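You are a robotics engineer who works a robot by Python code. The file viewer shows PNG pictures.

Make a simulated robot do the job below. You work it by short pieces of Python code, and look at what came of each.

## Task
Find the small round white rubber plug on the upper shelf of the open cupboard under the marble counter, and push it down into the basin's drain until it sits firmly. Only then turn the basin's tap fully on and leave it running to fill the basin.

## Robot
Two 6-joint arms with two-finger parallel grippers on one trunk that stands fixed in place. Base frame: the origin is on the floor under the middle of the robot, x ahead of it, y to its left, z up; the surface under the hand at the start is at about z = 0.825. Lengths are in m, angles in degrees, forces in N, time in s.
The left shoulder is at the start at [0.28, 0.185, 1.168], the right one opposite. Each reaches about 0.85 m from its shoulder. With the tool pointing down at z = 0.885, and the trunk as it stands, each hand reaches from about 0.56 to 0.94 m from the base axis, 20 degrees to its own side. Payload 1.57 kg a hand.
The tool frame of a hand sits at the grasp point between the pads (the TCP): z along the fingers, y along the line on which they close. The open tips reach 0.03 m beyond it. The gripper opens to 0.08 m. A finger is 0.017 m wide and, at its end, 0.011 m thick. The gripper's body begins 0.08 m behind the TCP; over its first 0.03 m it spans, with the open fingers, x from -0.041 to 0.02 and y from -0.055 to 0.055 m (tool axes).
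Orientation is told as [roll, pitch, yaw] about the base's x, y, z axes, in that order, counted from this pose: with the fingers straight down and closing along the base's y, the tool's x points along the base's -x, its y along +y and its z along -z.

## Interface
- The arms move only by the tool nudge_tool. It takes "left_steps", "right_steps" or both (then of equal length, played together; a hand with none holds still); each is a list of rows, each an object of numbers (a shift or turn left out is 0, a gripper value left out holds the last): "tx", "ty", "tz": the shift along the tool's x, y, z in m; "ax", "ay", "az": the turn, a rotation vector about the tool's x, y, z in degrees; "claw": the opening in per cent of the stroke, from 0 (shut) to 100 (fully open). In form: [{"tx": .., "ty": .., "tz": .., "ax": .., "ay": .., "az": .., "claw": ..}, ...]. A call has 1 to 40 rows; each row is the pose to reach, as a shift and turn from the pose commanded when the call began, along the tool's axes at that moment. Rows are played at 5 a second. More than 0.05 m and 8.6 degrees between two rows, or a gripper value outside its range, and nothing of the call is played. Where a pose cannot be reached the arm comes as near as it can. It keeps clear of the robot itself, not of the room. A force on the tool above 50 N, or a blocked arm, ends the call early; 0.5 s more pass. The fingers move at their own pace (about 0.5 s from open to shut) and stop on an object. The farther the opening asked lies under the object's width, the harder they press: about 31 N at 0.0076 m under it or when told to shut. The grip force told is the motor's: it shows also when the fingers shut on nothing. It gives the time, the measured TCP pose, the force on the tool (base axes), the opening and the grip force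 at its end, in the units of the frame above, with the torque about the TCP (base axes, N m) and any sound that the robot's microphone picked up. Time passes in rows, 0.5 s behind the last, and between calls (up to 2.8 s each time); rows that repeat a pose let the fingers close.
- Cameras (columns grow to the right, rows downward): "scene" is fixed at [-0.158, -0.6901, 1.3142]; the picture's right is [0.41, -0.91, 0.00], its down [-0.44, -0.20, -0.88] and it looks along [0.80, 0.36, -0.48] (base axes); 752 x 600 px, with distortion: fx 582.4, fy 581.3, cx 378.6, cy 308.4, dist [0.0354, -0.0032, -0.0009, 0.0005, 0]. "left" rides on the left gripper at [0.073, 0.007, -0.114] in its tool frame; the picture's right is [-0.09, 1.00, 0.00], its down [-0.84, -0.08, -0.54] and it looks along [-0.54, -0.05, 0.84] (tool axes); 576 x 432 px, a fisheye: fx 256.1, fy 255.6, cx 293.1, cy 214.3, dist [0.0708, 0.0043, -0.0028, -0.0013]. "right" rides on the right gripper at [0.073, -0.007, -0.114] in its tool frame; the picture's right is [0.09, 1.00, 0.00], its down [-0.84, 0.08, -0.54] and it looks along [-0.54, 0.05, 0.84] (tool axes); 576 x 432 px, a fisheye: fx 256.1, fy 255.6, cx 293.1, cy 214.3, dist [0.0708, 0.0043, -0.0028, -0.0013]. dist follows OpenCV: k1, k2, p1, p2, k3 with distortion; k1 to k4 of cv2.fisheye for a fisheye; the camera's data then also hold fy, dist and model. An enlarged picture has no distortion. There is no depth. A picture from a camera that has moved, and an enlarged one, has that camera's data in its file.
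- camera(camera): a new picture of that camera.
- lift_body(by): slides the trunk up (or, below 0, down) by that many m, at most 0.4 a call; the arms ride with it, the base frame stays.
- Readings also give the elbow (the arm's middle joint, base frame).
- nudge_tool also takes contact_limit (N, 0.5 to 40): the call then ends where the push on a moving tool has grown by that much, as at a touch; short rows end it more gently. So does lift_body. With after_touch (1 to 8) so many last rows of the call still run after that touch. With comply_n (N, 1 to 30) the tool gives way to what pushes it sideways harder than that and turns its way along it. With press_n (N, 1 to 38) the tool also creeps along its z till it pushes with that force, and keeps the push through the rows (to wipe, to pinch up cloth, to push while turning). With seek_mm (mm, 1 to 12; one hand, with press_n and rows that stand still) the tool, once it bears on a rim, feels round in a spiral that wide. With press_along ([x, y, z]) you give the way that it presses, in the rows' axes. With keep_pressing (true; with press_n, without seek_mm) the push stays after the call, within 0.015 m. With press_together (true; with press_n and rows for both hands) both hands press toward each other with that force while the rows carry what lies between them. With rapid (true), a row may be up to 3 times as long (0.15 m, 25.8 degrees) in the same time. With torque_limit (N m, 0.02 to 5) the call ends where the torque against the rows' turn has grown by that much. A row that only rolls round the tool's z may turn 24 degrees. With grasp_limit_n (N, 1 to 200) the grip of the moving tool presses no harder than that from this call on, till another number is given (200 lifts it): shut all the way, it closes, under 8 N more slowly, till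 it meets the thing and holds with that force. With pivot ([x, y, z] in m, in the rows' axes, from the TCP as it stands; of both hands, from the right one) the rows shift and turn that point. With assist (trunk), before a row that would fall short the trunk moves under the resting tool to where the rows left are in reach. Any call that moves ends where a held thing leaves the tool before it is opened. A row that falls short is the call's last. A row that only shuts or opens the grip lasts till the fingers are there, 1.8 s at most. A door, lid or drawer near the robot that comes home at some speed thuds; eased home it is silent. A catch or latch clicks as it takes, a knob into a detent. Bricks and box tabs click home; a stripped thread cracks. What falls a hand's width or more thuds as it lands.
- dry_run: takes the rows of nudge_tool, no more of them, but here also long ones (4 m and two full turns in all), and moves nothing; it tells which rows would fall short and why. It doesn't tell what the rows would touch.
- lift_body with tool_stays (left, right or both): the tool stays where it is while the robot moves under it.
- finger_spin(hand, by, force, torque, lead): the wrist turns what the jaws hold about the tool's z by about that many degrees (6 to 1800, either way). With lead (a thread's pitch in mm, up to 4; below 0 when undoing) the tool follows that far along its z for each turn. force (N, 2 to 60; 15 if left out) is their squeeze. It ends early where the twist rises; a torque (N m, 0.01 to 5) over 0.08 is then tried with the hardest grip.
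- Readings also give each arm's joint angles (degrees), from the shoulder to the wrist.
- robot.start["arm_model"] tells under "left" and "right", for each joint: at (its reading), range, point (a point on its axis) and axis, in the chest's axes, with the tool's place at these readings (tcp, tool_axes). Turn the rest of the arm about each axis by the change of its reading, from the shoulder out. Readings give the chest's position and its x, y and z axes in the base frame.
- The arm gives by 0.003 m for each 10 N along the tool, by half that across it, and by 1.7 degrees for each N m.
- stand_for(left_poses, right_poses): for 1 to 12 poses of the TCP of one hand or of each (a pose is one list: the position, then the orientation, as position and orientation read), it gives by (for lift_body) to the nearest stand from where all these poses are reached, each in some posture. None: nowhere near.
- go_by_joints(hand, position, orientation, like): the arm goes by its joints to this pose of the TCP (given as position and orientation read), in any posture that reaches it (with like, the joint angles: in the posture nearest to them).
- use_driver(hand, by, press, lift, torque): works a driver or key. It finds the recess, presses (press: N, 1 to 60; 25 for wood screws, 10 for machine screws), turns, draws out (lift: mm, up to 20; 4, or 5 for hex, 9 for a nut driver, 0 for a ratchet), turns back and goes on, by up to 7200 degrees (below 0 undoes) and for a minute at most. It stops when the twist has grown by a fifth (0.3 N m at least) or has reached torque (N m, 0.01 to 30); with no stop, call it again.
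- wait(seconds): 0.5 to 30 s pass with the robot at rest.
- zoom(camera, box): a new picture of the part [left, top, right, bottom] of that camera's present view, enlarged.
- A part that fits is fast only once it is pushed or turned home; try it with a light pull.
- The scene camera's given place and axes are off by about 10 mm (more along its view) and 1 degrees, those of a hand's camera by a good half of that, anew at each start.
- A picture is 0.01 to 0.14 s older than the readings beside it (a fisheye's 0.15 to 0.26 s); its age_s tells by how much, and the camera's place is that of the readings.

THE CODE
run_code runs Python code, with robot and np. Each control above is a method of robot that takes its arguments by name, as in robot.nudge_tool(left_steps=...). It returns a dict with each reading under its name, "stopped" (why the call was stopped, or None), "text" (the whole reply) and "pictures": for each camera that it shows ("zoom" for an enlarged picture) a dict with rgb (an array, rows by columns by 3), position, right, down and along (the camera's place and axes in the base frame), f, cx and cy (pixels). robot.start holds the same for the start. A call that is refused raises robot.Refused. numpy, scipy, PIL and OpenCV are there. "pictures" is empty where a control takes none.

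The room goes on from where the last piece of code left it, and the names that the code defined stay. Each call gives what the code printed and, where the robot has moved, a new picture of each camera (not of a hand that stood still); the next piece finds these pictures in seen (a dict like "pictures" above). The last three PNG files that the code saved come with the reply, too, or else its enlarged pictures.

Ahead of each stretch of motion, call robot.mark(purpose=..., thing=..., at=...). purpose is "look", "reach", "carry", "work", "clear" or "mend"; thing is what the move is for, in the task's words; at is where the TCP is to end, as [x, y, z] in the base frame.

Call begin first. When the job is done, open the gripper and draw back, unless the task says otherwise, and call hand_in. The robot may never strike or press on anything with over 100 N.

Request:
begin()

```text
The code runs in /workdir/runs/start0.
t: 0.0
left_position: [0.5519, 0.1513, 1.1636]
left_orientation: [0.1, 0.0, 0.0]
left_ft_force: [0.1, -0.1, 0.1]
left_moment: [0.0, -0.02, -0.04]
left_gripper_width: 0.0798
left_grasp_force: 0.1
left_joint angles: [-7.0, -6.1, 0.0, 125.0, 0.0, 61.1, 7.1]
left_elbow: [0.2815, 0.1873, 1.4994]
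right_position: [0.5162, -0.3247, 1.1379]
right_orientation: [-0.1, 0.0, 0.0]
right_ft_force: [0.3, 0.0, -0.1]
right_moment: [0.0, -0.01, 0.01]
right_gripper_width: 0.0801
right_grasp_force: 0.0
right_joint angles: [30.6, -4.0, 0.0, 128.2, 0.0, 55.7, -30.6]
right_elbow: [0.2905, -0.191, 1.4984]
trunk travel left (down, up): [-0.763, 0.227]
chest position: [0.2797, -0.0009, 1.1672]
chest axes: [[1.0, -0.0002, -0.0001], [0.0002, 1.0, 0.0], [0.0001, 0.0, 1.0]]
at 0 s; pictures: scene, right, left
```

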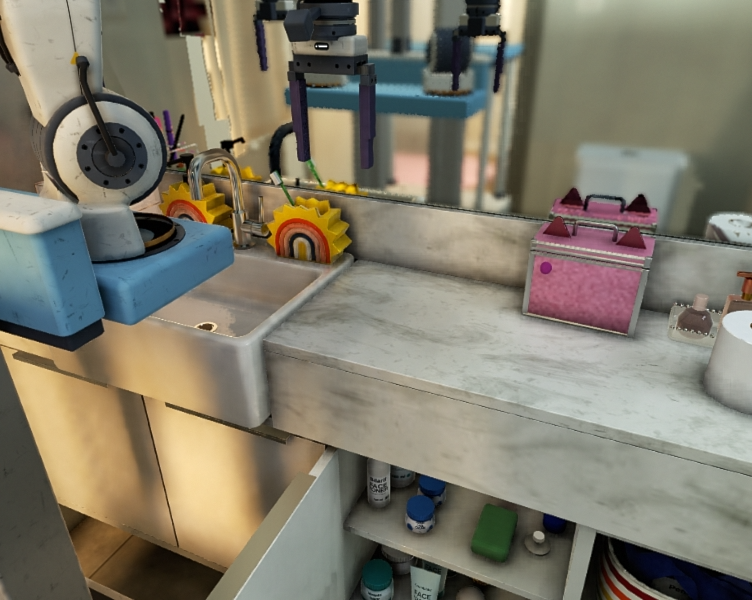

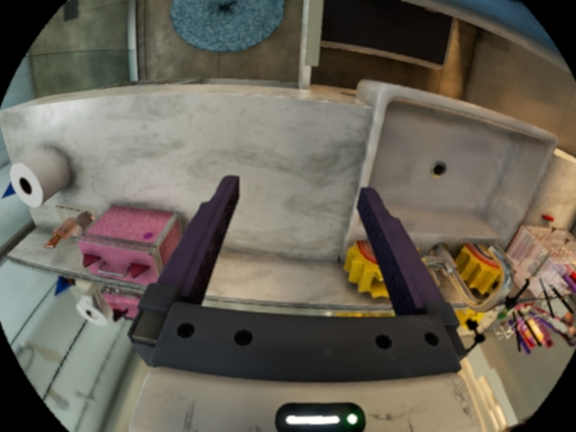

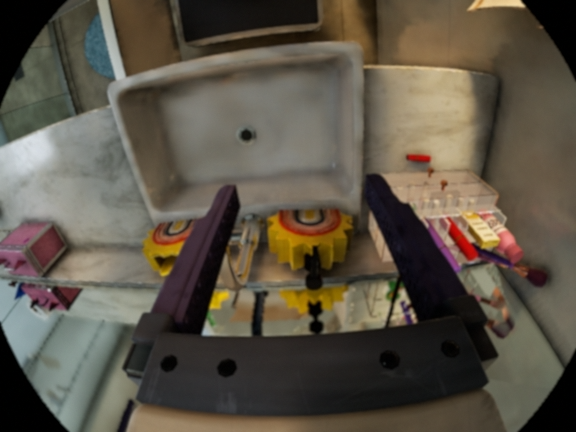

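```python
import json
from PIL import Image
s=robot.start
print({k:v for k,v in s.items() if k not in('pictures','text')})
for k,p in s['pictures'].items(): print(k,{a:b for a,b in p.items() if a!='rgb'})
z1=robot.zoom(camera='scene',box=[330,420,610,600])
z2=robot.zoom(camera='scene',box=[150,130,370,350])
z3=robot.zoom(camera='scene',box=[490,500,590,580])
print(z3['text']); print({a:b for a,b in z3['pictures']['zoom'].items() if a!='rgb'})
```

```text
{'stopped': None, 't': 0.0, 'left_position': [0.5519, 0.1513, 1.1636], 'left_orientation': [0.1, 0.0, 0.0], 'left_ft_force': [0.1, -0.1, 0.1], 'left_moment': [0.0, -0.02, -0.04], 'left_gripper_width': 0.0798, 'left_grasp_force': 0.1, 'left_joint angles': [-7.0, -6.1, 0.0, 125.0, 0.0, 61.1, 7.1], 'left_elbow': [0.2815, 0.1873, 1.4994], 'right_position': [0.5162, -0.3247, 1.1379], 'right_orientation': [-0.1, 0.0, 0.0], 'right_ft_force': [0.3, 0.0, -0.1], 'right_moment': [0.0, -0.01, 0.01], 'right_gripper_width': 0.0801, 'right_grasp_force': 0.0, 'right_joint angles': [30.6, -4.0, 0.0, 128.2, 0.0, 55.7, -30.6], 'right_elbow': [0.2905, -0.191, 1.4984], 'trunk travel left (down, up)': [-0.763, 0.227], 'chest position': [0.2797, -0.0009, 1.1672], 'chest axes': [[1.0, -0.0002, -0.0001], [0.0002, 1.0, 0.0], [0.0001, 0.0, 1.0]], 'arm_model': {'left': {'at': [-7.03, -6.09, 0.0, 125.03, 0.03, 61.09, 7.05], 'range': [[-112.0, 112.0], [-18.0, 155.0], [0.0, 0.0], [2.0, 147.0], [-164.0, 164.0], [-115.0, 115.0], [-172.0, 172.0]], 'point': [[-0.0001, 0.185, -0.0999], [-0.0001, 0.185, 0.0001], [-0.0105, 0.1863, 0.0981], [0.0003, 0.185, 0.3306], [0.0983, 0.1729, 0.3166], [0.2705, 0.1517, 0.2207], [0.2704, 0.1516, 0.1507]], 'axis': [[-0.0001, 0.0, 1.0], [0.1224, 0.9925, 0.0], [0.0, 0.0, 0.0], [0.1224, 0.9925, 0.0], [-0.8686, 0.1071, 0.4838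], [0.1222, 0.9925, -0.0004], [0.0005, 0.0003, 1.0]], 'slides': [False, False, False, False, False, False, False], 'tcp': [0.2703, 0.1516, -0.0043], 'tool_axes': [[-1.0, -0.0006, 0.0005], [-0.0006, 1.0, -0.0003], [-0.0005, -0.0003, -1.0]]}, 'right': {'at': [30.56, -3.96, 0.0, 128.25, -0.01, 55.71, -30.56], 'range': [[-112.0, 112.0], [-18.0, 155.0], [0.0, 0.0], [2.0, 147.0], [-164.0, 164.0], [-115.0, 115.0], [-172.0, 172.0]], 'point': [[-0.0001, -0.185, -0.0999], [-0.0001, -0.185, 0.0001], [-0.006, -0.1815, 0.0985], [0.0108, -0.1914, 0.3304], [0.0944, -0.2408, 0.3072], [0.2354, -0.324, 0.1956], [0.2354, -0.324, 0.1256]], 'axis': [[0.0001, 0.0, -1.0], [0.5085, 0.8611, 0.0], [0.0, 0.0, 0.0], [0.5085, 0.8611, 0.0], [0.7115, -0.4201, -0.5632], [0.5084, 0.8611, -0.0001], [0.0001, -0.0001, -1.0]], 'slides': [False, False, False, False, False, False, False], 'tcp': [0.2354, -0.324, -0.0294], 'tool_axes': [[-1.0, 0.0, -0.0001], [0.0, 1.0, -0.0001], [0.0001, -0.0001, -1.0]]}}}
scene {'position': array([-0.158 , -0.6901,  1.3142]), 'right': array([ 0.4123, -0.911 ,  0.    ]), 'down': array([-0.4407, -0.1994, -0.8752]), 'along': array([ 0.7974,  0.3609, -0.4837]), 'f': 582.4, 'cx': 378.6, 'cy': 308.4, 'fy': 581.3, 'dist': array([ 0.0354, -0.0032, -0.0009,  0.0005,  0.    ]), 'model': 'radial', 'age_s': 0.104}
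right {'position': array([ 0.4416, -0.3313,  1.2521]), 'right': array([-9.340e-02,  9.957e-01, -6.000e-04]), 'down': array([0.8367, 0.0788, 0.5419]), 'along': array([ 0.5396,  0.0502, -0.8405]), 'f': 256.1, 'cx': 293.1, 'cy': 214.3, 'fy': 255.6, 'dist': array([ 0.0708,  0.0043, -0.0028, -0.0013]), 'model': 'fisheye', 'age_s': 0.173}
left {'position': array([0.4774, 0.1578, 1.2781]), 'right': array([ 0.0907,  0.9959, -0.0019]), 'down': array([ 0.8364, -0.0752,  0.5429]), 'along': array([ 0.5406, -0.0509, -0.8398]), 'f': 256.1, 'cx': 293.1, 'cy': 214.3, 'fy': 255.6, 'dist': array([ 0.0708,  0.0043, -0.0028, -0.0013]), 'model': 'fisheye', 'age_s': 0.183}
7.54 times; it has an f, cx and cy of its own
{'position': array([-0.158 , -0.6901,  1.3142]), 'right': array([ 0.4123, -0.911 ,  0.    ]), 'down': array([-0.4407, -0.1994, -0.8752]), 'along': array([ 0.7974,  0.3609, -0.4837]), 'f': 4392.5, 'cx': -831.1, 'cy': -1437.6, 'age_s': 0.104}
at 0 s; pictures: 002_zoom.png, 003_zoom.png, 004_zoom.png
```

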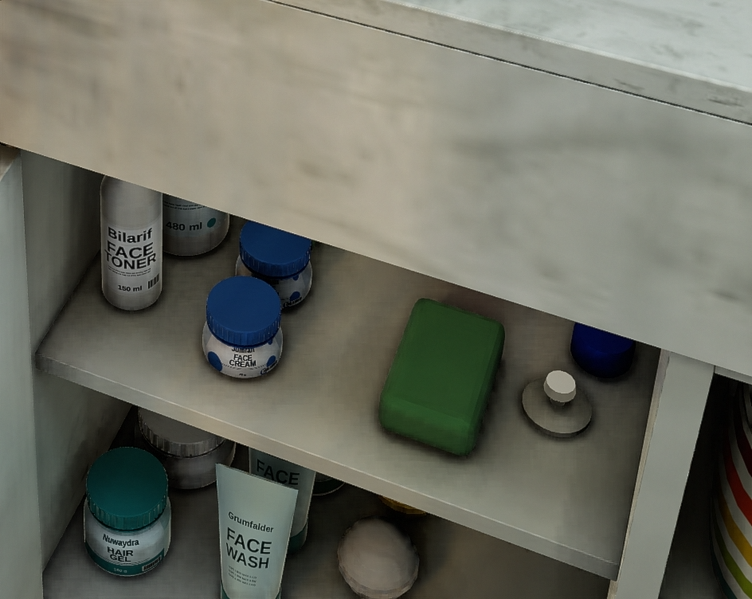

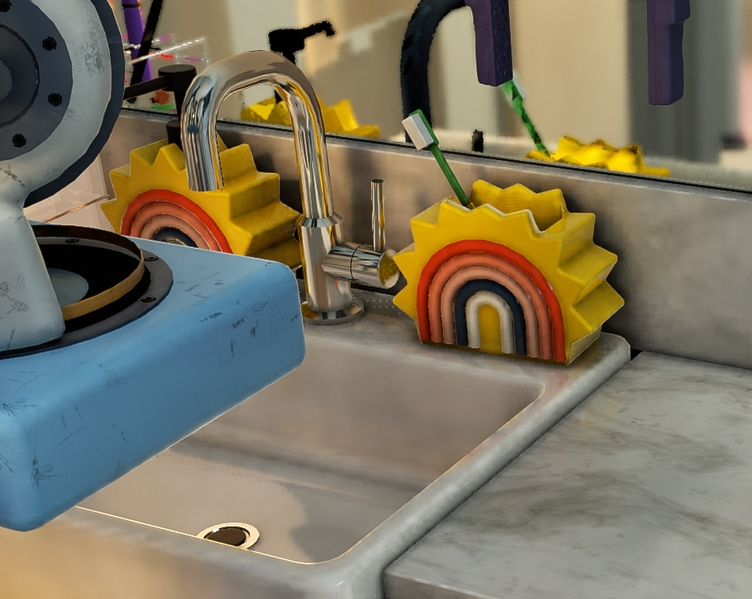

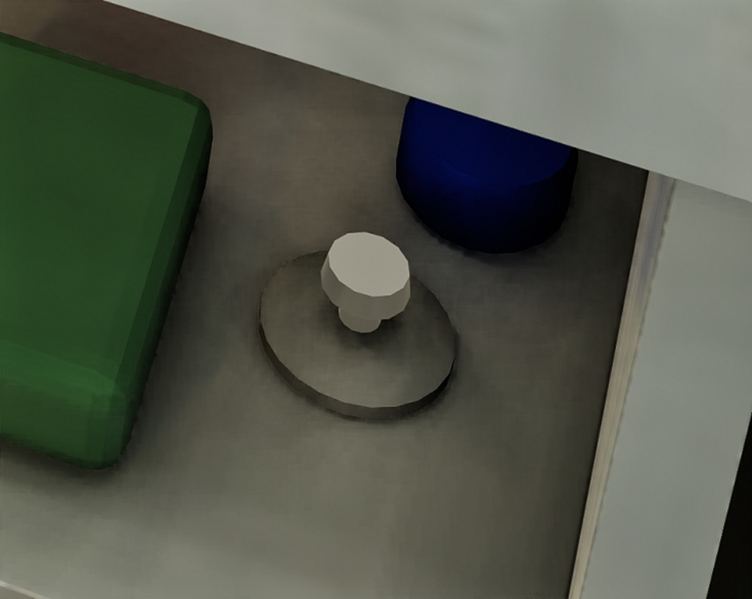

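```python
import cv2
from scipy.spatial.transform import Rotation as Rot
def ray(p,u,v):
    f=p['f'];fy=p.get('fy',f)
    K=np.array([[f,0,p['cx']],[0,fy,p['cy']],[0,0,1.]])
    pt=np.array([[[u,v]]],float)
    m=p.get('model')
    if m=='fisheye': x,y=cv2.fisheye.undistortPoints(pt,K,np.array(p['dist'],float))[0,0]
    elif m=='radial': x,y=cv2.undistortPoints(pt,K,np.array(p['dist'],float))[0,0]
    else: x,y=(u-p['cx'])/f,(v-p['cy'])/fy
    d=x*np.array(p['right'])+y*np.array(p['down'])+np.array(p['along'])
    return np.array(p['position'],float),d/np.linalg.norm(d)
def proj(p,X):
    X=np.atleast_2d(np.array(X,float))-np.array(p['position'])
    C=np.stack([X@np.array(p['right']),X@np.array(p['down']),X@np.array(p['along'])],1)
    f=p['f'];fy=p.get('fy',f)
    K=np.array([[f,0,p['cx']],[0,fy,p['cy']],[0,0,1.]])
    m=p.get('model')
    if m=='fisheye': return cv2.fisheye.projectPoints(C[None],np.zeros(3),np.zeros(3),K,np.array(p['dist'],float))[0][0]
    d=np.array(p['dist'],float) if m=='radial' else np.zeros(5)
    return cv2.projectPoints(C,np.zeros(3),np.zeros(3),K,d)[0][:,0]
def tri(*rays):
    A=np.zeros((3,3));b=np.zeros(3)
    for o,d in rays:
        M=np.eye(3)-np.outer(d,d);A+=M;b+=M@o
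    X=np.linalg.solve(A,b)
    return X,[float(np.linalg.norm(np.cross(X-o,d))) for o,d in rays]
def onplane(r,ax,val):
    o,d=r; return o+d*(val-o[ax])/d[ax]
np.set_printoptions(precision=4,suppress=True)
P0=robot.start['pictures']
Z=lambda r:r['pictures']['zoom']
zl1=robot.zoom(camera='left',box=[195,95,300,175])
zl2=robot.zoom(camera='left',box=[170,190,320,302])
zr1=robot.zoom(camera='right',box=[330,140,530,330])
```

```text
at 0 s; pictures: 005_zoom.png, 006_zoom.png, 007_zoom.png
```

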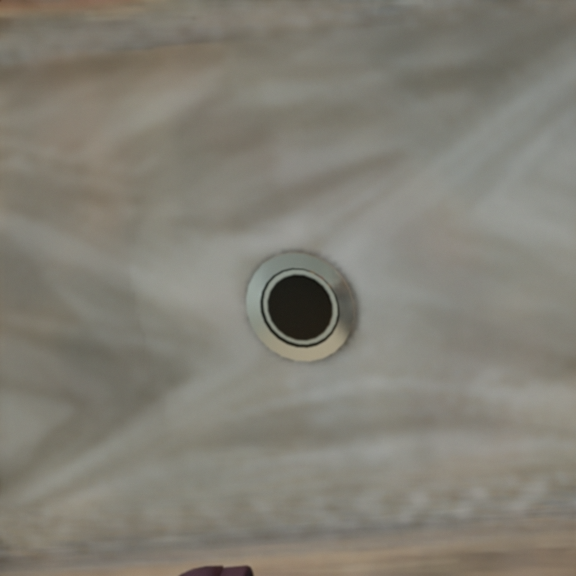

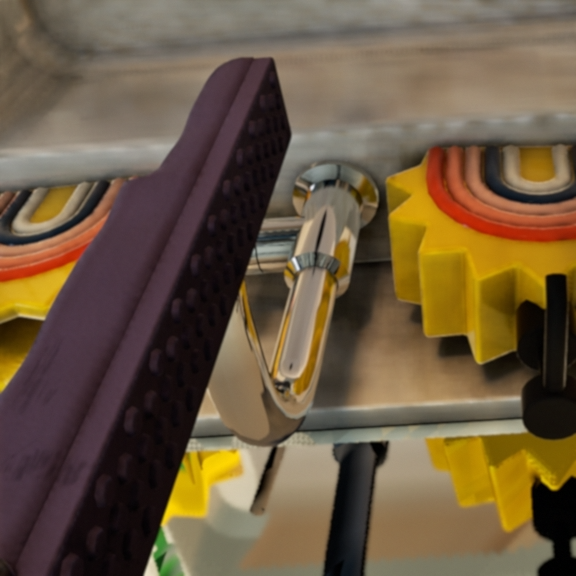

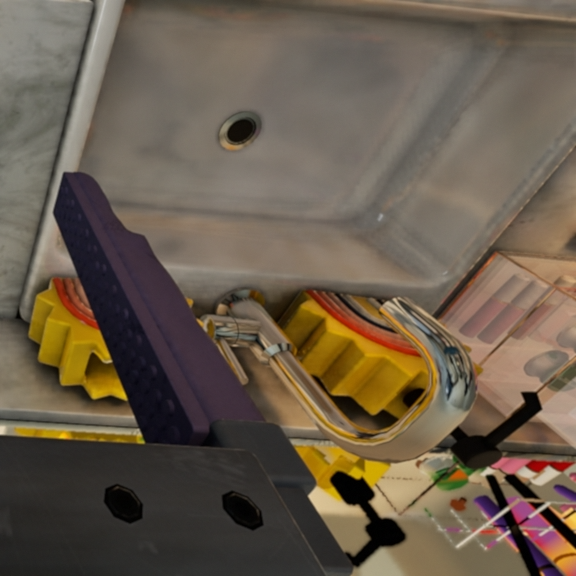

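```python
zr2=robot.zoom(camera='right',box=[415,240,470,295])
zr3=robot.zoom(camera='right',box=[415,145,465,195])
z4=robot.zoom(camera='scene',box=[215,170,315,260])
S=P0['scene'];Lc=P0['left'];Rc=P0['right']
print('drain',tri(ray(Z(zl1),301,306),ray(Z(zr1),240,131)),tri(ray(Z(zl1),301,306),ray(Z(zr1),240,131),ray(Z(z2),228,538)))
print('lever top',tri(ray(Z(zr1),245,381),ray(Z(z2),377,181)))
print('tap base',tri(ray(Z(zl2),336,197),ray(Z(z2),330,308)))
print('spout end',tri(ray(Z(zr1),391,305),ray(Z(z2),205,189)))
print('basin FR corner',tri(ray(Lc,110,86),ray(Rc,358,82),ray(S,250,342)))
print('counter/basin front',tri(ray(Rc,357,99),ray(S,265,341)))
for uv in [(265,341),(500,402),(750,468)]: print('counter edge',onplane(ray(S,*uv),2,0.825))
for uv in [(357,101),(240,92),(150,91),(60,98)]: print('counter edge R',onplane(ray(Rc,*uv),2,0.825))
```

```text
drain (array([0.6203, 0.04  , 0.7195]), [0.00238989797837826, 0.0023898979783782003]) (array([0.6203, 0.0413, 0.7144]), [0.0022791871842301865, 0.004268781389543964, 0.003360236190288537])
lever top (array([ 0.782 , -0.0045,  0.9421]), [0.0006174297258664077, 0.0006174297258666194])
tap base (array([0.7756, 0.046 , 0.8366]), [0.002369676245496222, 0.002369676245496319])
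spout end (array([0.6672, 0.0539, 0.9609]), [0.003233191642359055, 0.0032331916423589567])
basin FR corner (array([ 0.454 , -0.2047,  0.8214]), [0.012421170105916259, 0.020301749933787704, 0.015539357139140073])
counter/basin front (array([ 0.4792, -0.2158,  0.826 ]), [0.008791097608467498, 0.00879109760846749])
counter edge [ 0.4778 -0.206   0.825 ]
counter edge [ 0.4785 -0.5808  0.825 ]
counter edge [ 0.478  -0.8698  0.825 ]
counter edge R [ 0.4869 -0.2227  0.825 ]
counter edge R [ 0.4909 -0.4125  0.825 ]
counter edge R [ 0.4895 -0.5717  0.825 ]
counter edge R [ 0.4881 -0.7861  0.825 ]
at 0 s; pictures: 008_zoom.png, 009_zoom.png, 010_zoom.png
```

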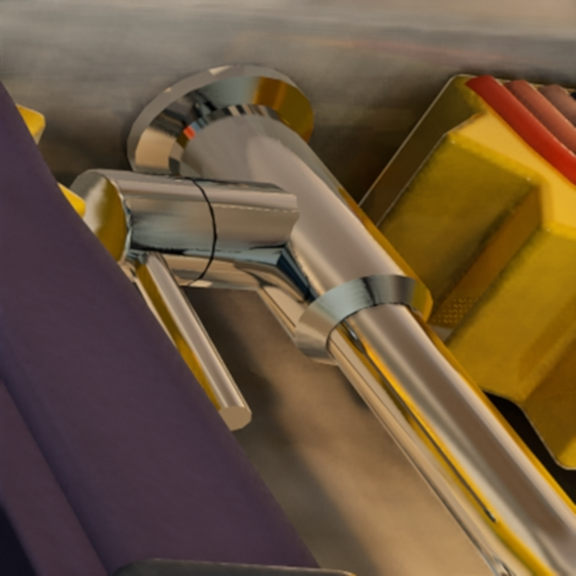

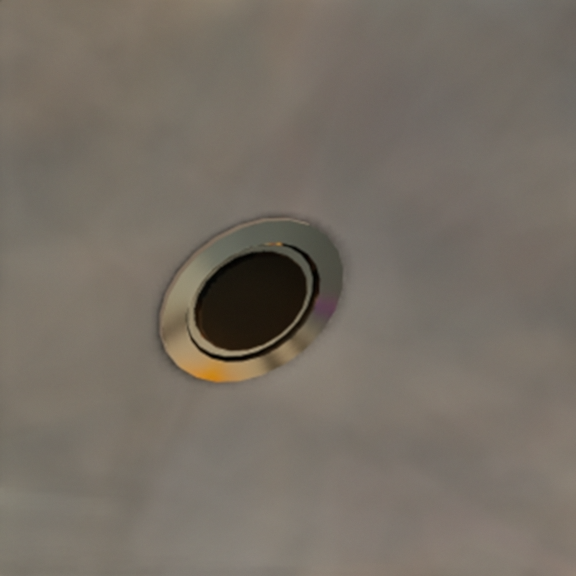

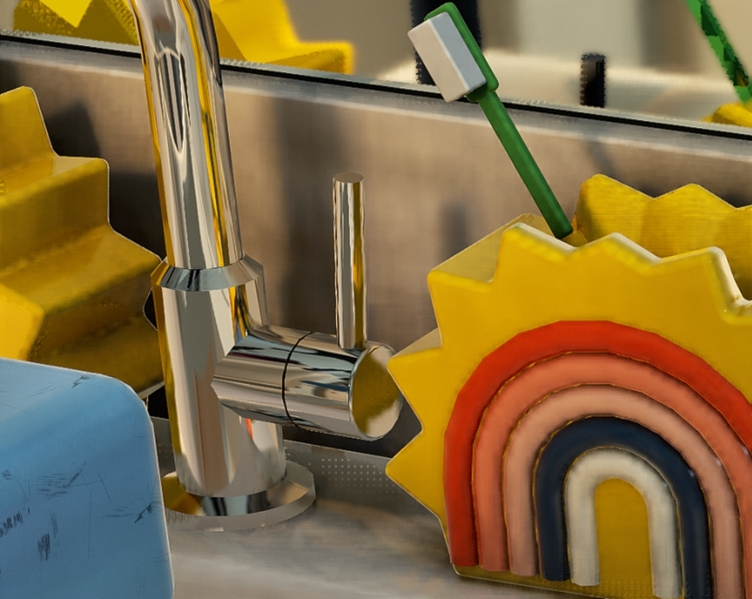

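```python
A=Z(z1)
for x in (0.48,0.49,0.50,0.52):
    print('x',x)
    for n,uv in dict(apronL=(22,150),apronM=(400,268),apronR=(712,364),divTopL=(668,351),divTopL2=(660,349),divBotL=(620,580),divBotR=(662,595),shelfL=(36,356),shelfR=(618,563),shelfRb=(616,580),wallL=(43,598)).items():
        print('  ',n,onplane(ray(A,*uv),0,x))
for zz in (0.46,0.48,0.50,0.52,0.54):
    print(zz,'plug',onplane(ray(Z(z3),358,340),2,zz))
zr4=robot.zoom(camera='right',box=[120,0,400,130])
z5=robot.zoom(camera='scene',box=[180,380,460,600])
```

```text
x 0.48
   apronL [ 0.48   -0.3281  0.6467]
   apronM [ 0.48   -0.5655  0.6497]
   apronR [ 0.48   -0.7312  0.6527]
   divTopL [ 0.48   -0.7093  0.6519]
   divTopL2 [ 0.48   -0.7053  0.6516]
   divBotL [ 0.48   -0.7125  0.463 ]
   divBotR [ 0.48   -0.736   0.4637]
   shelfL [ 0.48   -0.3318  0.4674]
   shelfR [ 0.48   -0.7094  0.4768]
   shelfRb [ 0.48   -0.7104  0.4618]
   wallL [ 0.48   -0.3291  0.2064]
x 0.49
   apronL [ 0.49   -0.3224  0.6362]
   apronM [ 0.49   -0.5636  0.6393]
   apronR [ 0.49   -0.7318  0.6424]
   divTopL [ 0.49   -0.7096  0.6416]
   divTopL2 [ 0.49   -0.7056  0.6412]
   divBotL [ 0.49   -0.7129  0.4497]
   divBotR [ 0.49   -0.7367  0.4504]
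   shelfL [ 0.49   -0.3262  0.4541]
   shelfR [ 0.49   -0.7097  0.4636]
   shelfRb [ 0.49   -0.7108  0.4484]
   wallL [ 0.49   -0.3234  0.189 ]
x 0.5
   apronL [ 0.5    -0.3167  0.6258]
   apronM [ 0.5    -0.5616  0.6288]
   apronR [ 0.5    -0.7325  0.632 ]
   divTopL [ 0.5    -0.7099  0.6312]
   divTopL2 [ 0.5    -0.7058  0.6308]
   divBotL [ 0.5    -0.7132  0.4364]
   divBotR [ 0.5    -0.7374  0.4371]
   shelfL [ 0.5    -0.3206  0.4408]
   shelfR [ 0.5    -0.71    0.4505]
   shelfRb [ 0.5    -0.7111  0.435 ]
   wallL [ 0.5    -0.3178  0.1716]
x 0.52
   apronL [ 0.52   -0.3054  0.6048]
   apronM [ 0.52   -0.5577  0.608 ]
   apronR [ 0.52   -0.7338  0.6113]
   divTopL [ 0.52   -0.7105  0.6104]
   divTopL2 [ 0.52   -0.7063  0.61  ]
   divBotL [ 0.52   -0.7139  0.4097]
   divBotR [ 0.52   -0.7389  0.4104]
   shelfL [ 0.52   -0.3093  0.4143]
   shelfR [ 0.52   -0.7106  0.4242]
   shelfRb [ 0.52   -0.7117  0.4083]
   wallL [ 0.52   -0.3065  0.1369]
0.46 plug [ 0.5869 -0.6559  0.46  ]
0.48 plug [ 0.5695 -0.6567  0.48  ]
0.5 plug [ 0.552  -0.6575  0.5   ]
0.52 plug [ 0.5346 -0.6583  0.52  ]
0.54 plug [ 0.5171 -0.6591  0.54  ]
at 0 s; pictures: 011_zoom.png, 012_zoom.png
```

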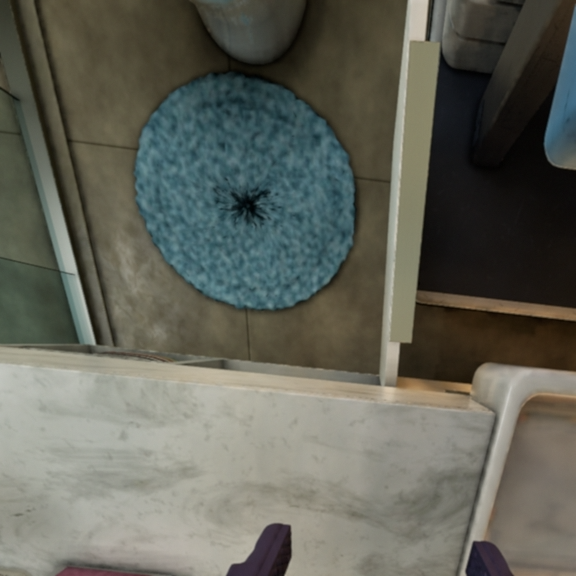

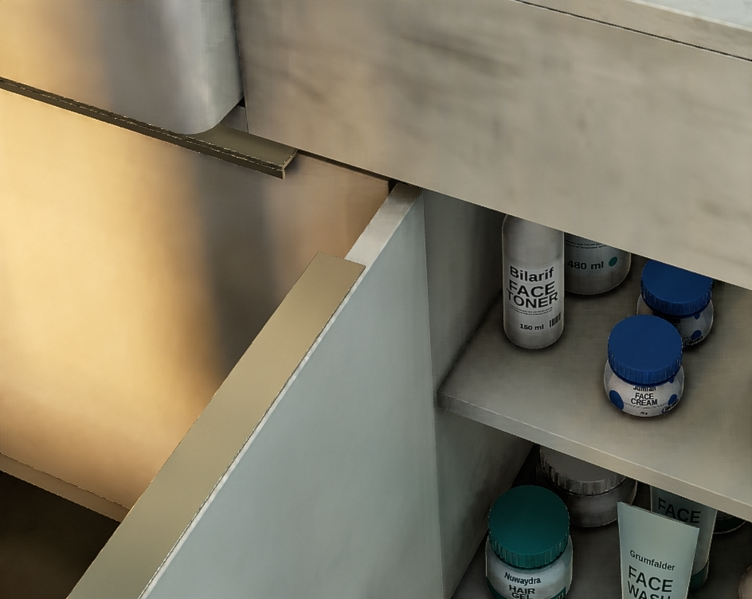

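```python
B=Z(zr4);C=Z(z5)
print('door hinge top',tri(ray(B,381,385),ray(C,422,190)))
print('handle end',tri(ray(B,392,342),ray(C,365,266)),tri(ray(B,412,343),ray(C,318,254)))
print('handle far end',onplane(ray(B,410,41),2,0.63),onplane(ray(B,439,43),2,0.63),onplane(ray(B,408,0),2,0.63))
print('div/shelf',tri(ray(B,222,360),ray(A,618,563)))
for uv in [(230,359),(300,366),(375,373)]: print('shelf edge',onplane(ray(B,*uv),2,0.45),onplane(ray(B,*uv),2,0.2))
for uv in [(230,369),(300,377),(375,385)]: print('apron edge',onplane(ray(B,*uv),2,0.64))
z6=robot.zoom(camera='scene',box=[220,0,440,176])
zl3=robot.zoom(camera='left',box=[0,100,200,400])
zr5=robot.zoom(camera='right',box=[180,60,330,110])
```

```text
door hinge top (array([ 0.4977, -0.3134,  0.6253]), [0.0026648851652082365, 0.002664885165208427])
handle end (array([ 0.4426, -0.3027,  0.6059]), [0.002394966564588121, 0.0023949665645879863]) (array([ 0.4404, -0.2723,  0.6057]), [0.0009232785105277419, 0.0009232785105278295])
handle far end [ 0.1823 -0.3156  0.63  ] [ 0.1808 -0.2858  0.63  ] [ 0.1578 -0.3213  0.63  ]
div/shelf (array([ 0.5228, -0.6705,  0.3812]), [0.0472401736896112, 0.04724017368961125])
shelf edge [ 0.4954 -0.5866  0.45  ] [ 0.5121 -0.6662  0.2   ]
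shelf edge [ 0.4946 -0.4585  0.45  ] [ 0.5111 -0.4981  0.2   ]
shelf edge [ 0.4929 -0.3188  0.45  ] [ 0.5089 -0.3149  0.2   ]
apron edge [ 0.495  -0.5275  0.64  ]
apron edge [ 0.4958 -0.4285  0.64  ]
apron edge [ 0.4959 -0.3203  0.64  ]
at 0 s; pictures: 013_zoom.png, 014_zoom.png, 015_zoom.png
```

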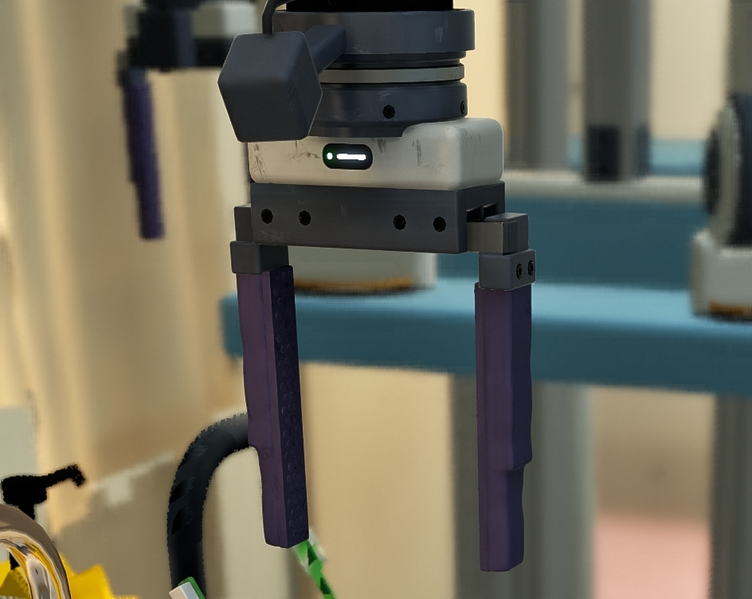

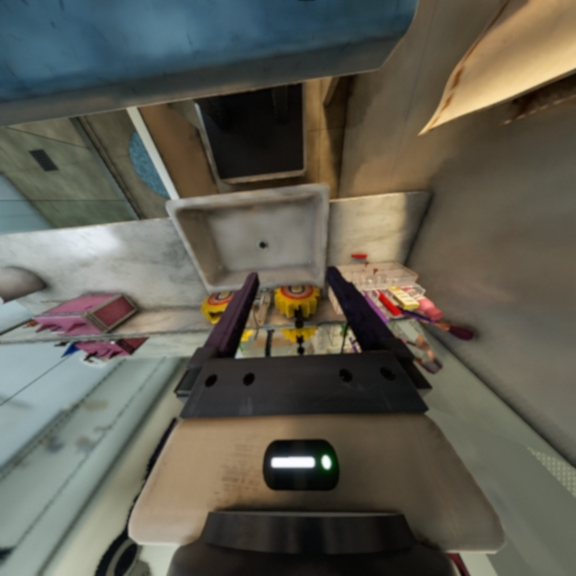

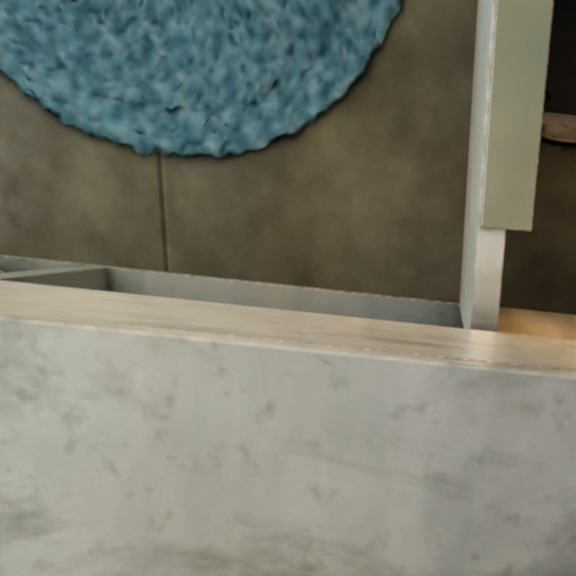

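```python
from scipy.optimize import least_squares
from scipy.spatial.transform import Slerp
from scipy.interpolate import PchipInterpolator, CubicSpline
R0=np.diag([-1.,1,-1])
def Rof(o): return Rot.from_euler('xyz',o,degrees=True).as_matrix()@R0
def oof(R): return Rot.from_matrix(R@R0.T).as_euler('xyz',degrees=True)
AM=robot.start['arm_model']
def fk(h,q,cz):
    m=AM[h];R=np.eye(3);t=np.array([0.2797,-0.0009,cz]);pts=[]
    for i in range(7):
        p=np.array(m['point'][i]);a=np.array(m['axis'][i]);pts.append(R@p+t)
        if np.linalg.norm(a)<.5: continue
        Ri=Rot.from_rotvec(a/np.linalg.norm(a)*np.radians(q[i]-m['at'][i])).as_matrix()
        t=t+R@(p-Ri@p);R=R@Ri
    return R@np.array(m['tcp'])+t,R@np.array(m['tool_axes']).T,pts
def ik(h,p,R,cz,q0):
    idx=[0,1,3,4,5,6];rg=np.array(AM[h]['range'])[idx]
    def full(x):
        q=np.zeros(7);q[idx]=x;return q
    def f(x):
        pp,RR,_=fk(h,full(x),cz);return np.r_[pp-p,0.2*Rot.from_matrix(RR@R.T).as_rotvec()]
    r=least_squares(f,np.clip(np.array(q0)[idx],rg[:,0]+.01,rg[:,1]-.01),bounds=(rg[:,0],rg[:,1]))
    return full(r.x),np.linalg.norm(r.fun)
def rows_from(p0,Rr0,poses):
    out=[]
    for e in poses:
        p,R=e[0],e[1]
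        t=Rr0.T@(np.array(p)-p0);a=Rot.from_matrix(Rr0.T@R).as_rotvec(degrees=True)
        d=dict(zip(['tx','ty','tz','ax','ay','az'],map(float,np.r_[t,a])))
        if len(e)>2 and e[2] is not None: d['claw']=float(e[2])
        out.append(d)
    return out
def path(wps,step=0.035,ang=6.,claw=None,ease=True):
    # wps: list of (pos, euler); smooth curve through them
    P=np.array([np.r_[w[0],w[1]] for w in wps],float)
    d=[max(np.linalg.norm(P[i+1,:3]-P[i,:3])/step,np.degrees(Rot.from_matrix(Rof(P[i+1,3:])@Rof(P[i,3:]).T).magnitude())/ang,1e-3) for i in range(len(P)-1)]
    s=np.r_[0,np.cumsum(d)];f=PchipInterpolator(s,P)
    n=max(2,int(np.ceil(s[-1]))+(2 if ease else 0))
    w=np.ones(n)
    if ease and n>=5: w[[0,-1]]=.35;w[[1,-2]]=.7
    u=np.cumsum(w)/w.sum()
    return [(f(x*s[-1])[:3],Rof(f(x*s[-1])[3:]),None if claw is None else claw[0]+(claw[1]-claw[0])*x) for x in u]
def show(r,h='right'):
    print('stopped:',r['stopped'],'t',r['t'],{k[len(h)+1:]:v for k,v in r.items() if k.startswith(h)},'chest',r.get('chest position'))
    for k in r:
        if 'sound' in k or 'heard' in k: print(k,r[k])
def check(h,poses,cz,q,every=2):
    for i,e in enumerate(poses):
        q,err=ik(h,e[0],e[1],cz,q);_,_,pts=fk(h,q,cz)
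        if i%every==0 or i==len(poses)-1 or err>1e-3: print(i,np.round(e[0],3),np.round(q),round(err,4),'elb',np.round(pts[3],3),'wr',np.round(pts[5],3))
    return q
cur=robot.start
p0=np.array(cur['right_position']);o0=np.array(cur['right_orientation'])
ps=path([(p0,o0),([0.44,-0.56,1.03],[0,-22,0]),([0.40,-0.652,0.80],[0,-50,0])])
q=check('right',ps,1.167,cur['right_joint angles'])
print(robot.dry_run(right_steps=rows_from(p0,Rof(o0),ps))['text'])
check('right',path([([0.40,-0.652,0.53],[0,-50,0]),([0.597,-0.655,0.466],[0,-50,0])]),0.897,q)
print(onplane(ray(B,250,64),2,0.45))
```

```text
0 [ 0.512 -0.338  1.136] [ 34.  -4.   0. 128.   0.  55. -34.] 0.0 elb [ 0.292 -0.194  1.497] wr [ 0.509 -0.338  1.361]
2 [ 0.493 -0.401  1.122] [ 48.   0.   0. 127.   5.  49. -51.] 0.0 elb [ 0.304 -0.213  1.496] wr [ 0.473 -0.401  1.346]
4 [ 0.472 -0.468  1.096] [ 62.   8.   0. 124.  13.  43. -71.] 0.0 elb [ 0.318 -0.257  1.488] wr [ 0.431 -0.467  1.318]
6 [ 0.454 -0.523  1.063] [ 72.  17.   0. 120.  25.  40. -91.] 0.0 elb [ 0.321 -0.311  1.47 ] wr [ 0.39  -0.523  1.279]
8 [ 0.438 -0.564  1.026] [  79.   27.    0.  116.   37.   39. -109.] 0.0 elb [ 0.313 -0.363  1.444] wr [ 0.351 -0.564  1.233]
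10 [ 0.425 -0.598  0.977] [  85.   38.    0.  110.   50.   40. -127.] 0.0 elb [ 0.299 -0.417  1.403] wr [ 0.314 -0.598  1.172]
12 [ 0.414 -0.626  0.914] [  90.   52.    0.  102.   60.   44. -142.] 0.0 elb [ 0.278 -0.467  1.34 ] wr [ 0.277 -0.626  1.093]
14 [ 0.404 -0.646  0.841] [  94.   68.    0.   90.   66.   51. -151.] 0.0 elb [ 0.255 -0.503  1.256] wr [ 0.244 -0.646  0.999]
16 [ 0.4   -0.652  0.8  ] [  96.   78.    0.   81.   67.   55. -154.] 0.0 elb [ 0.243 -0.513  1.203] wr [ 0.228 -0.652  0.945]
every row is in reach
0 [ 0.411 -0.652  0.526] [  95.   78.    0.   80.   69.   55. -154.] 0.0 elb [ 0.251 -0.514  0.93 ] wr [ 0.239 -0.652  0.671]
2 [ 0.466 -0.653  0.508] [  88.   81.    0.   78.   75.   52. -153.] 0.0 elb [ 0.29  -0.516  0.913] wr [ 0.294 -0.653  0.653]
4 [ 0.531 -0.654  0.488] [  80.   85.    0.   72.   80.   50. -151.] 0.0 elb [ 0.334 -0.512  0.888] wr [ 0.358 -0.654  0.632]
6 [ 0.586 -0.655  0.47 ] [  74.   90.    0.   64.   83.   48. -146.] 0.0 elb [ 0.37  -0.502  0.861] wr [ 0.413 -0.655  0.614]
7 [ 0.597 -0.655  0.466] [  73.   91.    0.   62.   83.   47. -144.] 0.0 elb [ 0.376 -0.499  0.855] wr [ 0.425 -0.655  0.611]
[ 0.1462 -0.5226  0.45  ]
at 0 s; pictures: scene
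```

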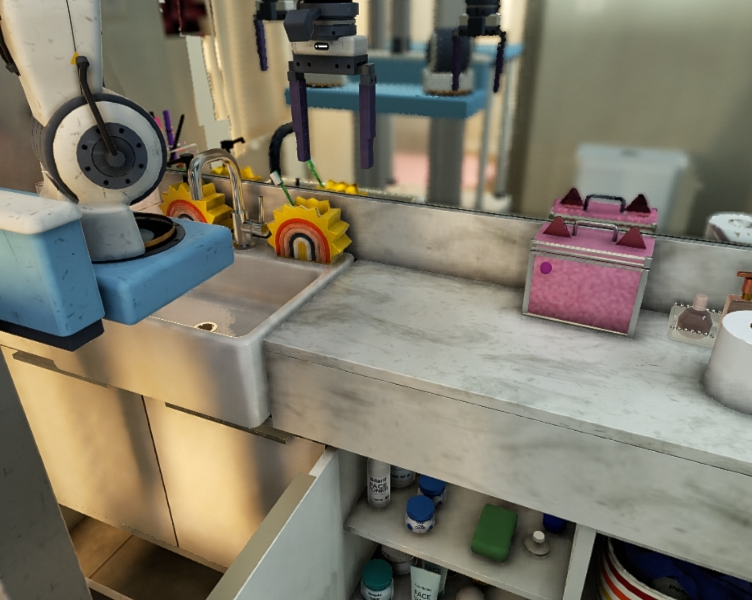

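```python
for zz in (1.04,1.06): print('platform corner',onplane(ray(S,232,226),2,zz))
print('platform low',onplane(ray(S,133,325),1,-0.27),onplane(ray(S,72,350),1,-0.27))
CMD={'right':(p0,Rof(o0)),'left':(np.array(cur['left_position']),Rof(cur['left_orientation']))}
def play(h,poses,**kw):
    global cur
    r=robot.nudge_tool(**{h+'_steps':rows_from(*CMD[h],poses)},**kw)
    cur=r
    if r['stopped'] or any(k in kw for k in('press_n','comply_n')): CMD[h]=(np.array(r[h+'_position']),Rof(r[h+'_orientation']))
    else: CMD[h]=(np.array(poses[-1][0],float),poses[-1][1])
    show(r,h);return r
def here(h='right'): return (CMD[h][0].copy(),oof(CMD[h][1]))
ps=path([here(),([0.44,-0.54,1.03],[0,-22,-5]),([0.39,-0.612,0.80],[0,-50,-12])],claw=(100,48))
robot.mark(purpose='reach',thing='white rubber plug',at=[0.39,-0.612,0.80])
r=play('right',ps)
```

```text
platform corner [ 0.4178 -0.2197  1.04  ]
platform corner [ 0.3758 -0.254   1.06  ]
platform low [ 0.1907 -0.27    1.0244] [ 0.1235 -0.27    1.0352]
stopped: None t 4.0 {'position': [0.3903, -0.6116, 0.7972], 'orientation': [-0.2, -50.2, -11.9], 'ft_force': [-0.1, -0.1, 0.7], 'moment': [-0.01, 0.02, -0.02], 'gripper_width': 0.0384, 'grasp_force': 0.0, 'joint angles': [98.4, 73.4, 0.0, 99.9, 88.0, 50.0, -171.4], 'elbow': [0.2305, -0.5058, 1.227], "joints allow a turn about the tool's z of": [340.0, 0.0]} chest [0.2797, -0.0009, 1.1672]
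at 4 s; pictures: scene, right
```

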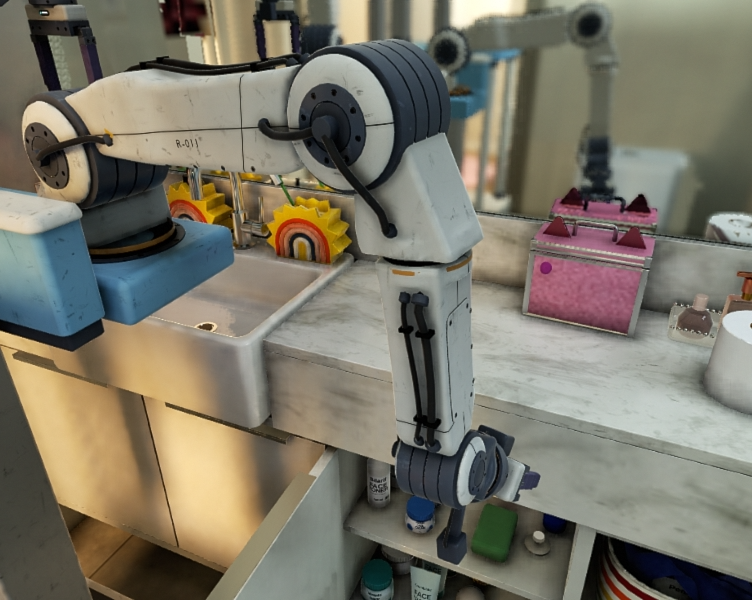

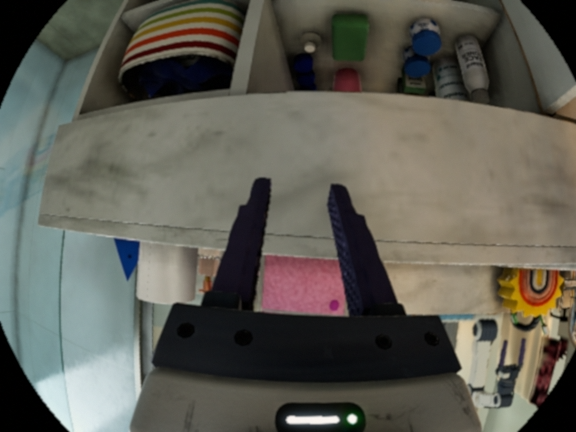

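```python
P1=dict(seen)
a1=robot.zoom(camera='right',box=[280,20,340,80])
a2=robot.zoom(camera='right',box=[220,0,400,130])
a3=robot.zoom(camera='scene',box=[360,390,580,570])
```

```text
at 4 s; pictures: 020_zoom.png, 021_zoom.png, 022_zoom.png
```

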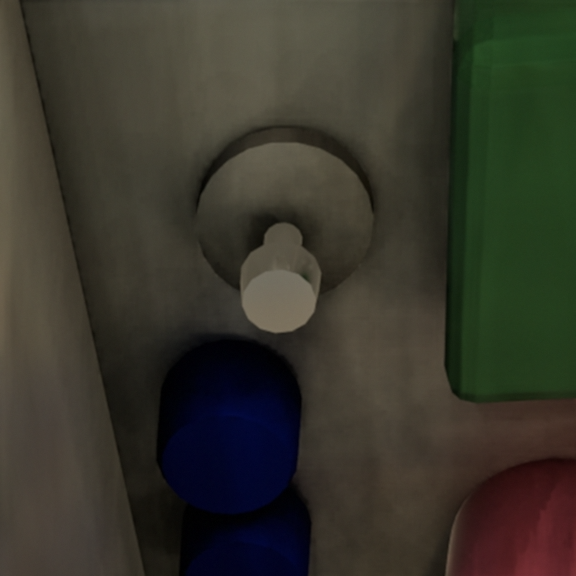

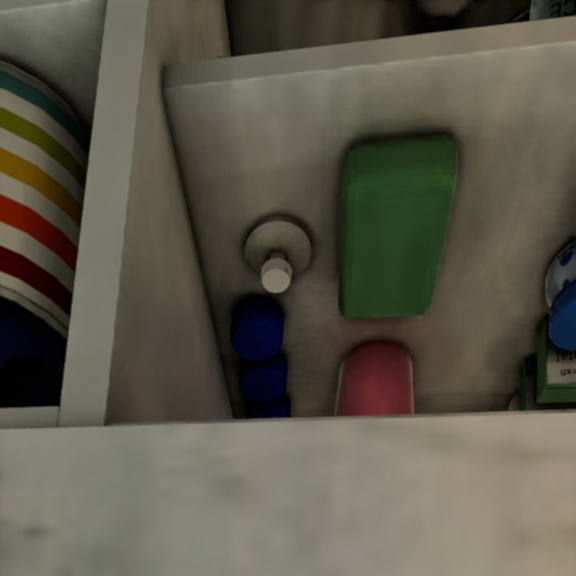

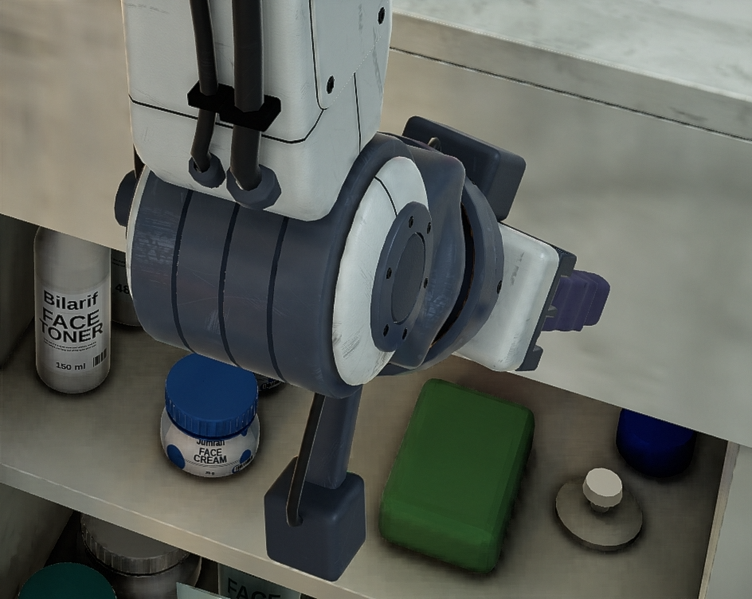

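```python
print('knob top',tri(ray(Z(a1),279,301),ray(Z(z3),369,264)))
print('shelf/div',tri(ray(Z(a2),164,89),ray(A,618,563)))
print('apron/div',tri(ray(Z(a2),106,424),ray(A,668,351)))
pw=np.array(cur['right_position']);Rw=Rof(cur['right_orientation'])
for n,t in dict(wr=[0,0,-.225],a=[-.05,-.02,-.15],b=[-.06,-.02,-.15],c=[-.06,.02,-.15],d=[-.06,-.02,-.13],cam=[.073,-.007,-.114],body=[-.041,-.042,-.11],body2=[.02,-.042,-.11],tip=[0,-.025,.03]).items(): print(n,proj(Z(a3),pw+Rw@np.array(t)))
robot.mark(purpose='reach',thing='white rubber plug',at=[0.39,-0.612,0.53])
r=robot.lift_body(by=-0.27);cur=r;show(r);show(r,'left')
for h in CMD: CMD[h]=(np.array(r[h+'_position']),Rof(r[h+'_orientation']))
```

```text
knob top (array([ 0.6445, -0.6477,  0.4337]), [0.00972313369829305, 0.009723133698292969])
shelf/div (array([ 0.5837, -0.7132,  0.3529]), [0.007453719846439299, 0.0074537198464392235])
apron/div (array([ 0.5147, -0.7053,  0.6276]), [0.009432467687486219, 0.009432467687485692])
wr [[264.181 234.173]]
a [[477.2007 114.6671]]
b [[489.2934  83.3148]]
c [[371.0154  34.2517]]
d [[507.1528  90.22  ]]
cam [[329.2882 477.9133]]
body [[567.6595 181.4233]]
body2 [[496.6217 368.0629]]
tip [[575.9226 289.8555]]
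stopped: None t 7.8 {'position': [0.3912, -0.6099, 0.5296], 'orientation': [-0.2, -50.1, -12.0], 'ft_force': [0.3, -0.1, -0.3], 'moment': [-0.01, -0.02, 0.0], 'gripper_width': 0.0384, 'grasp_force': 0.1, 'joint angles': [98.4, 73.0, 0.0, 100.4, 88.2, 49.9, -171.5], 'elbow': [0.2343, -0.5068, 0.9605]} chest [0.2801, 0.0009, 0.8978]
stopped: None t 7.8 {'position': [0.5514, 0.1508, 0.8955], 'orientation': [0.1, 0.0, 0.0], 'ft_force': [0.5, -0.4, -0.7], 'moment': [0.01, -0.02, 0.02], 'gripper_width': 0.0798, 'grasp_force': 0.0, 'joint angles': [-7.1, -6.2, 0.0, 124.8, 0.0, 61.4, 7.1], 'elbow': [0.2788, 0.1861, 1.226]} chest [0.2801, 0.0009, 0.8978]
at 8 s; pictures: scene, right, left
```

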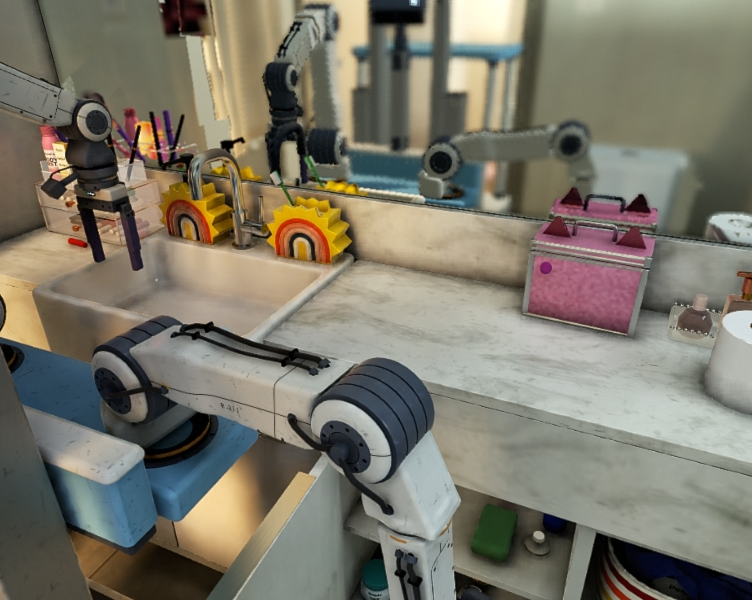

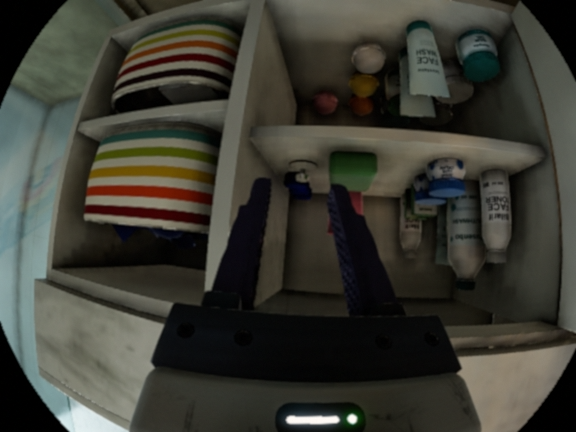

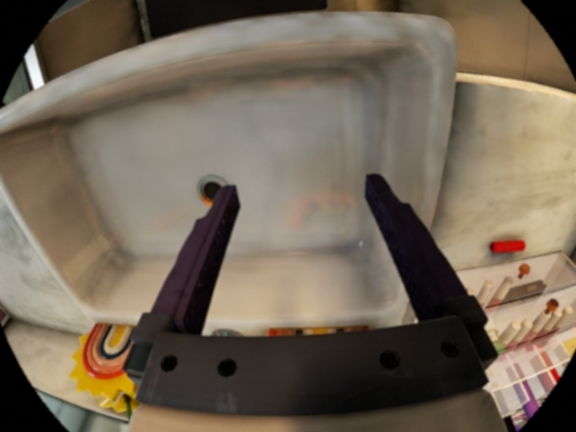

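```python
P2=dict(seen)
b1=robot.zoom(camera='right',box=[272,147,332,207])
b2=robot.zoom(camera='right',box=[170,100,430,360])
b3=robot.zoom(camera='left',box=[180,158,244,222])
```

```text
at 8 s; pictures: 025_zoom.png, 026_zoom.png, 027_zoom.png
```

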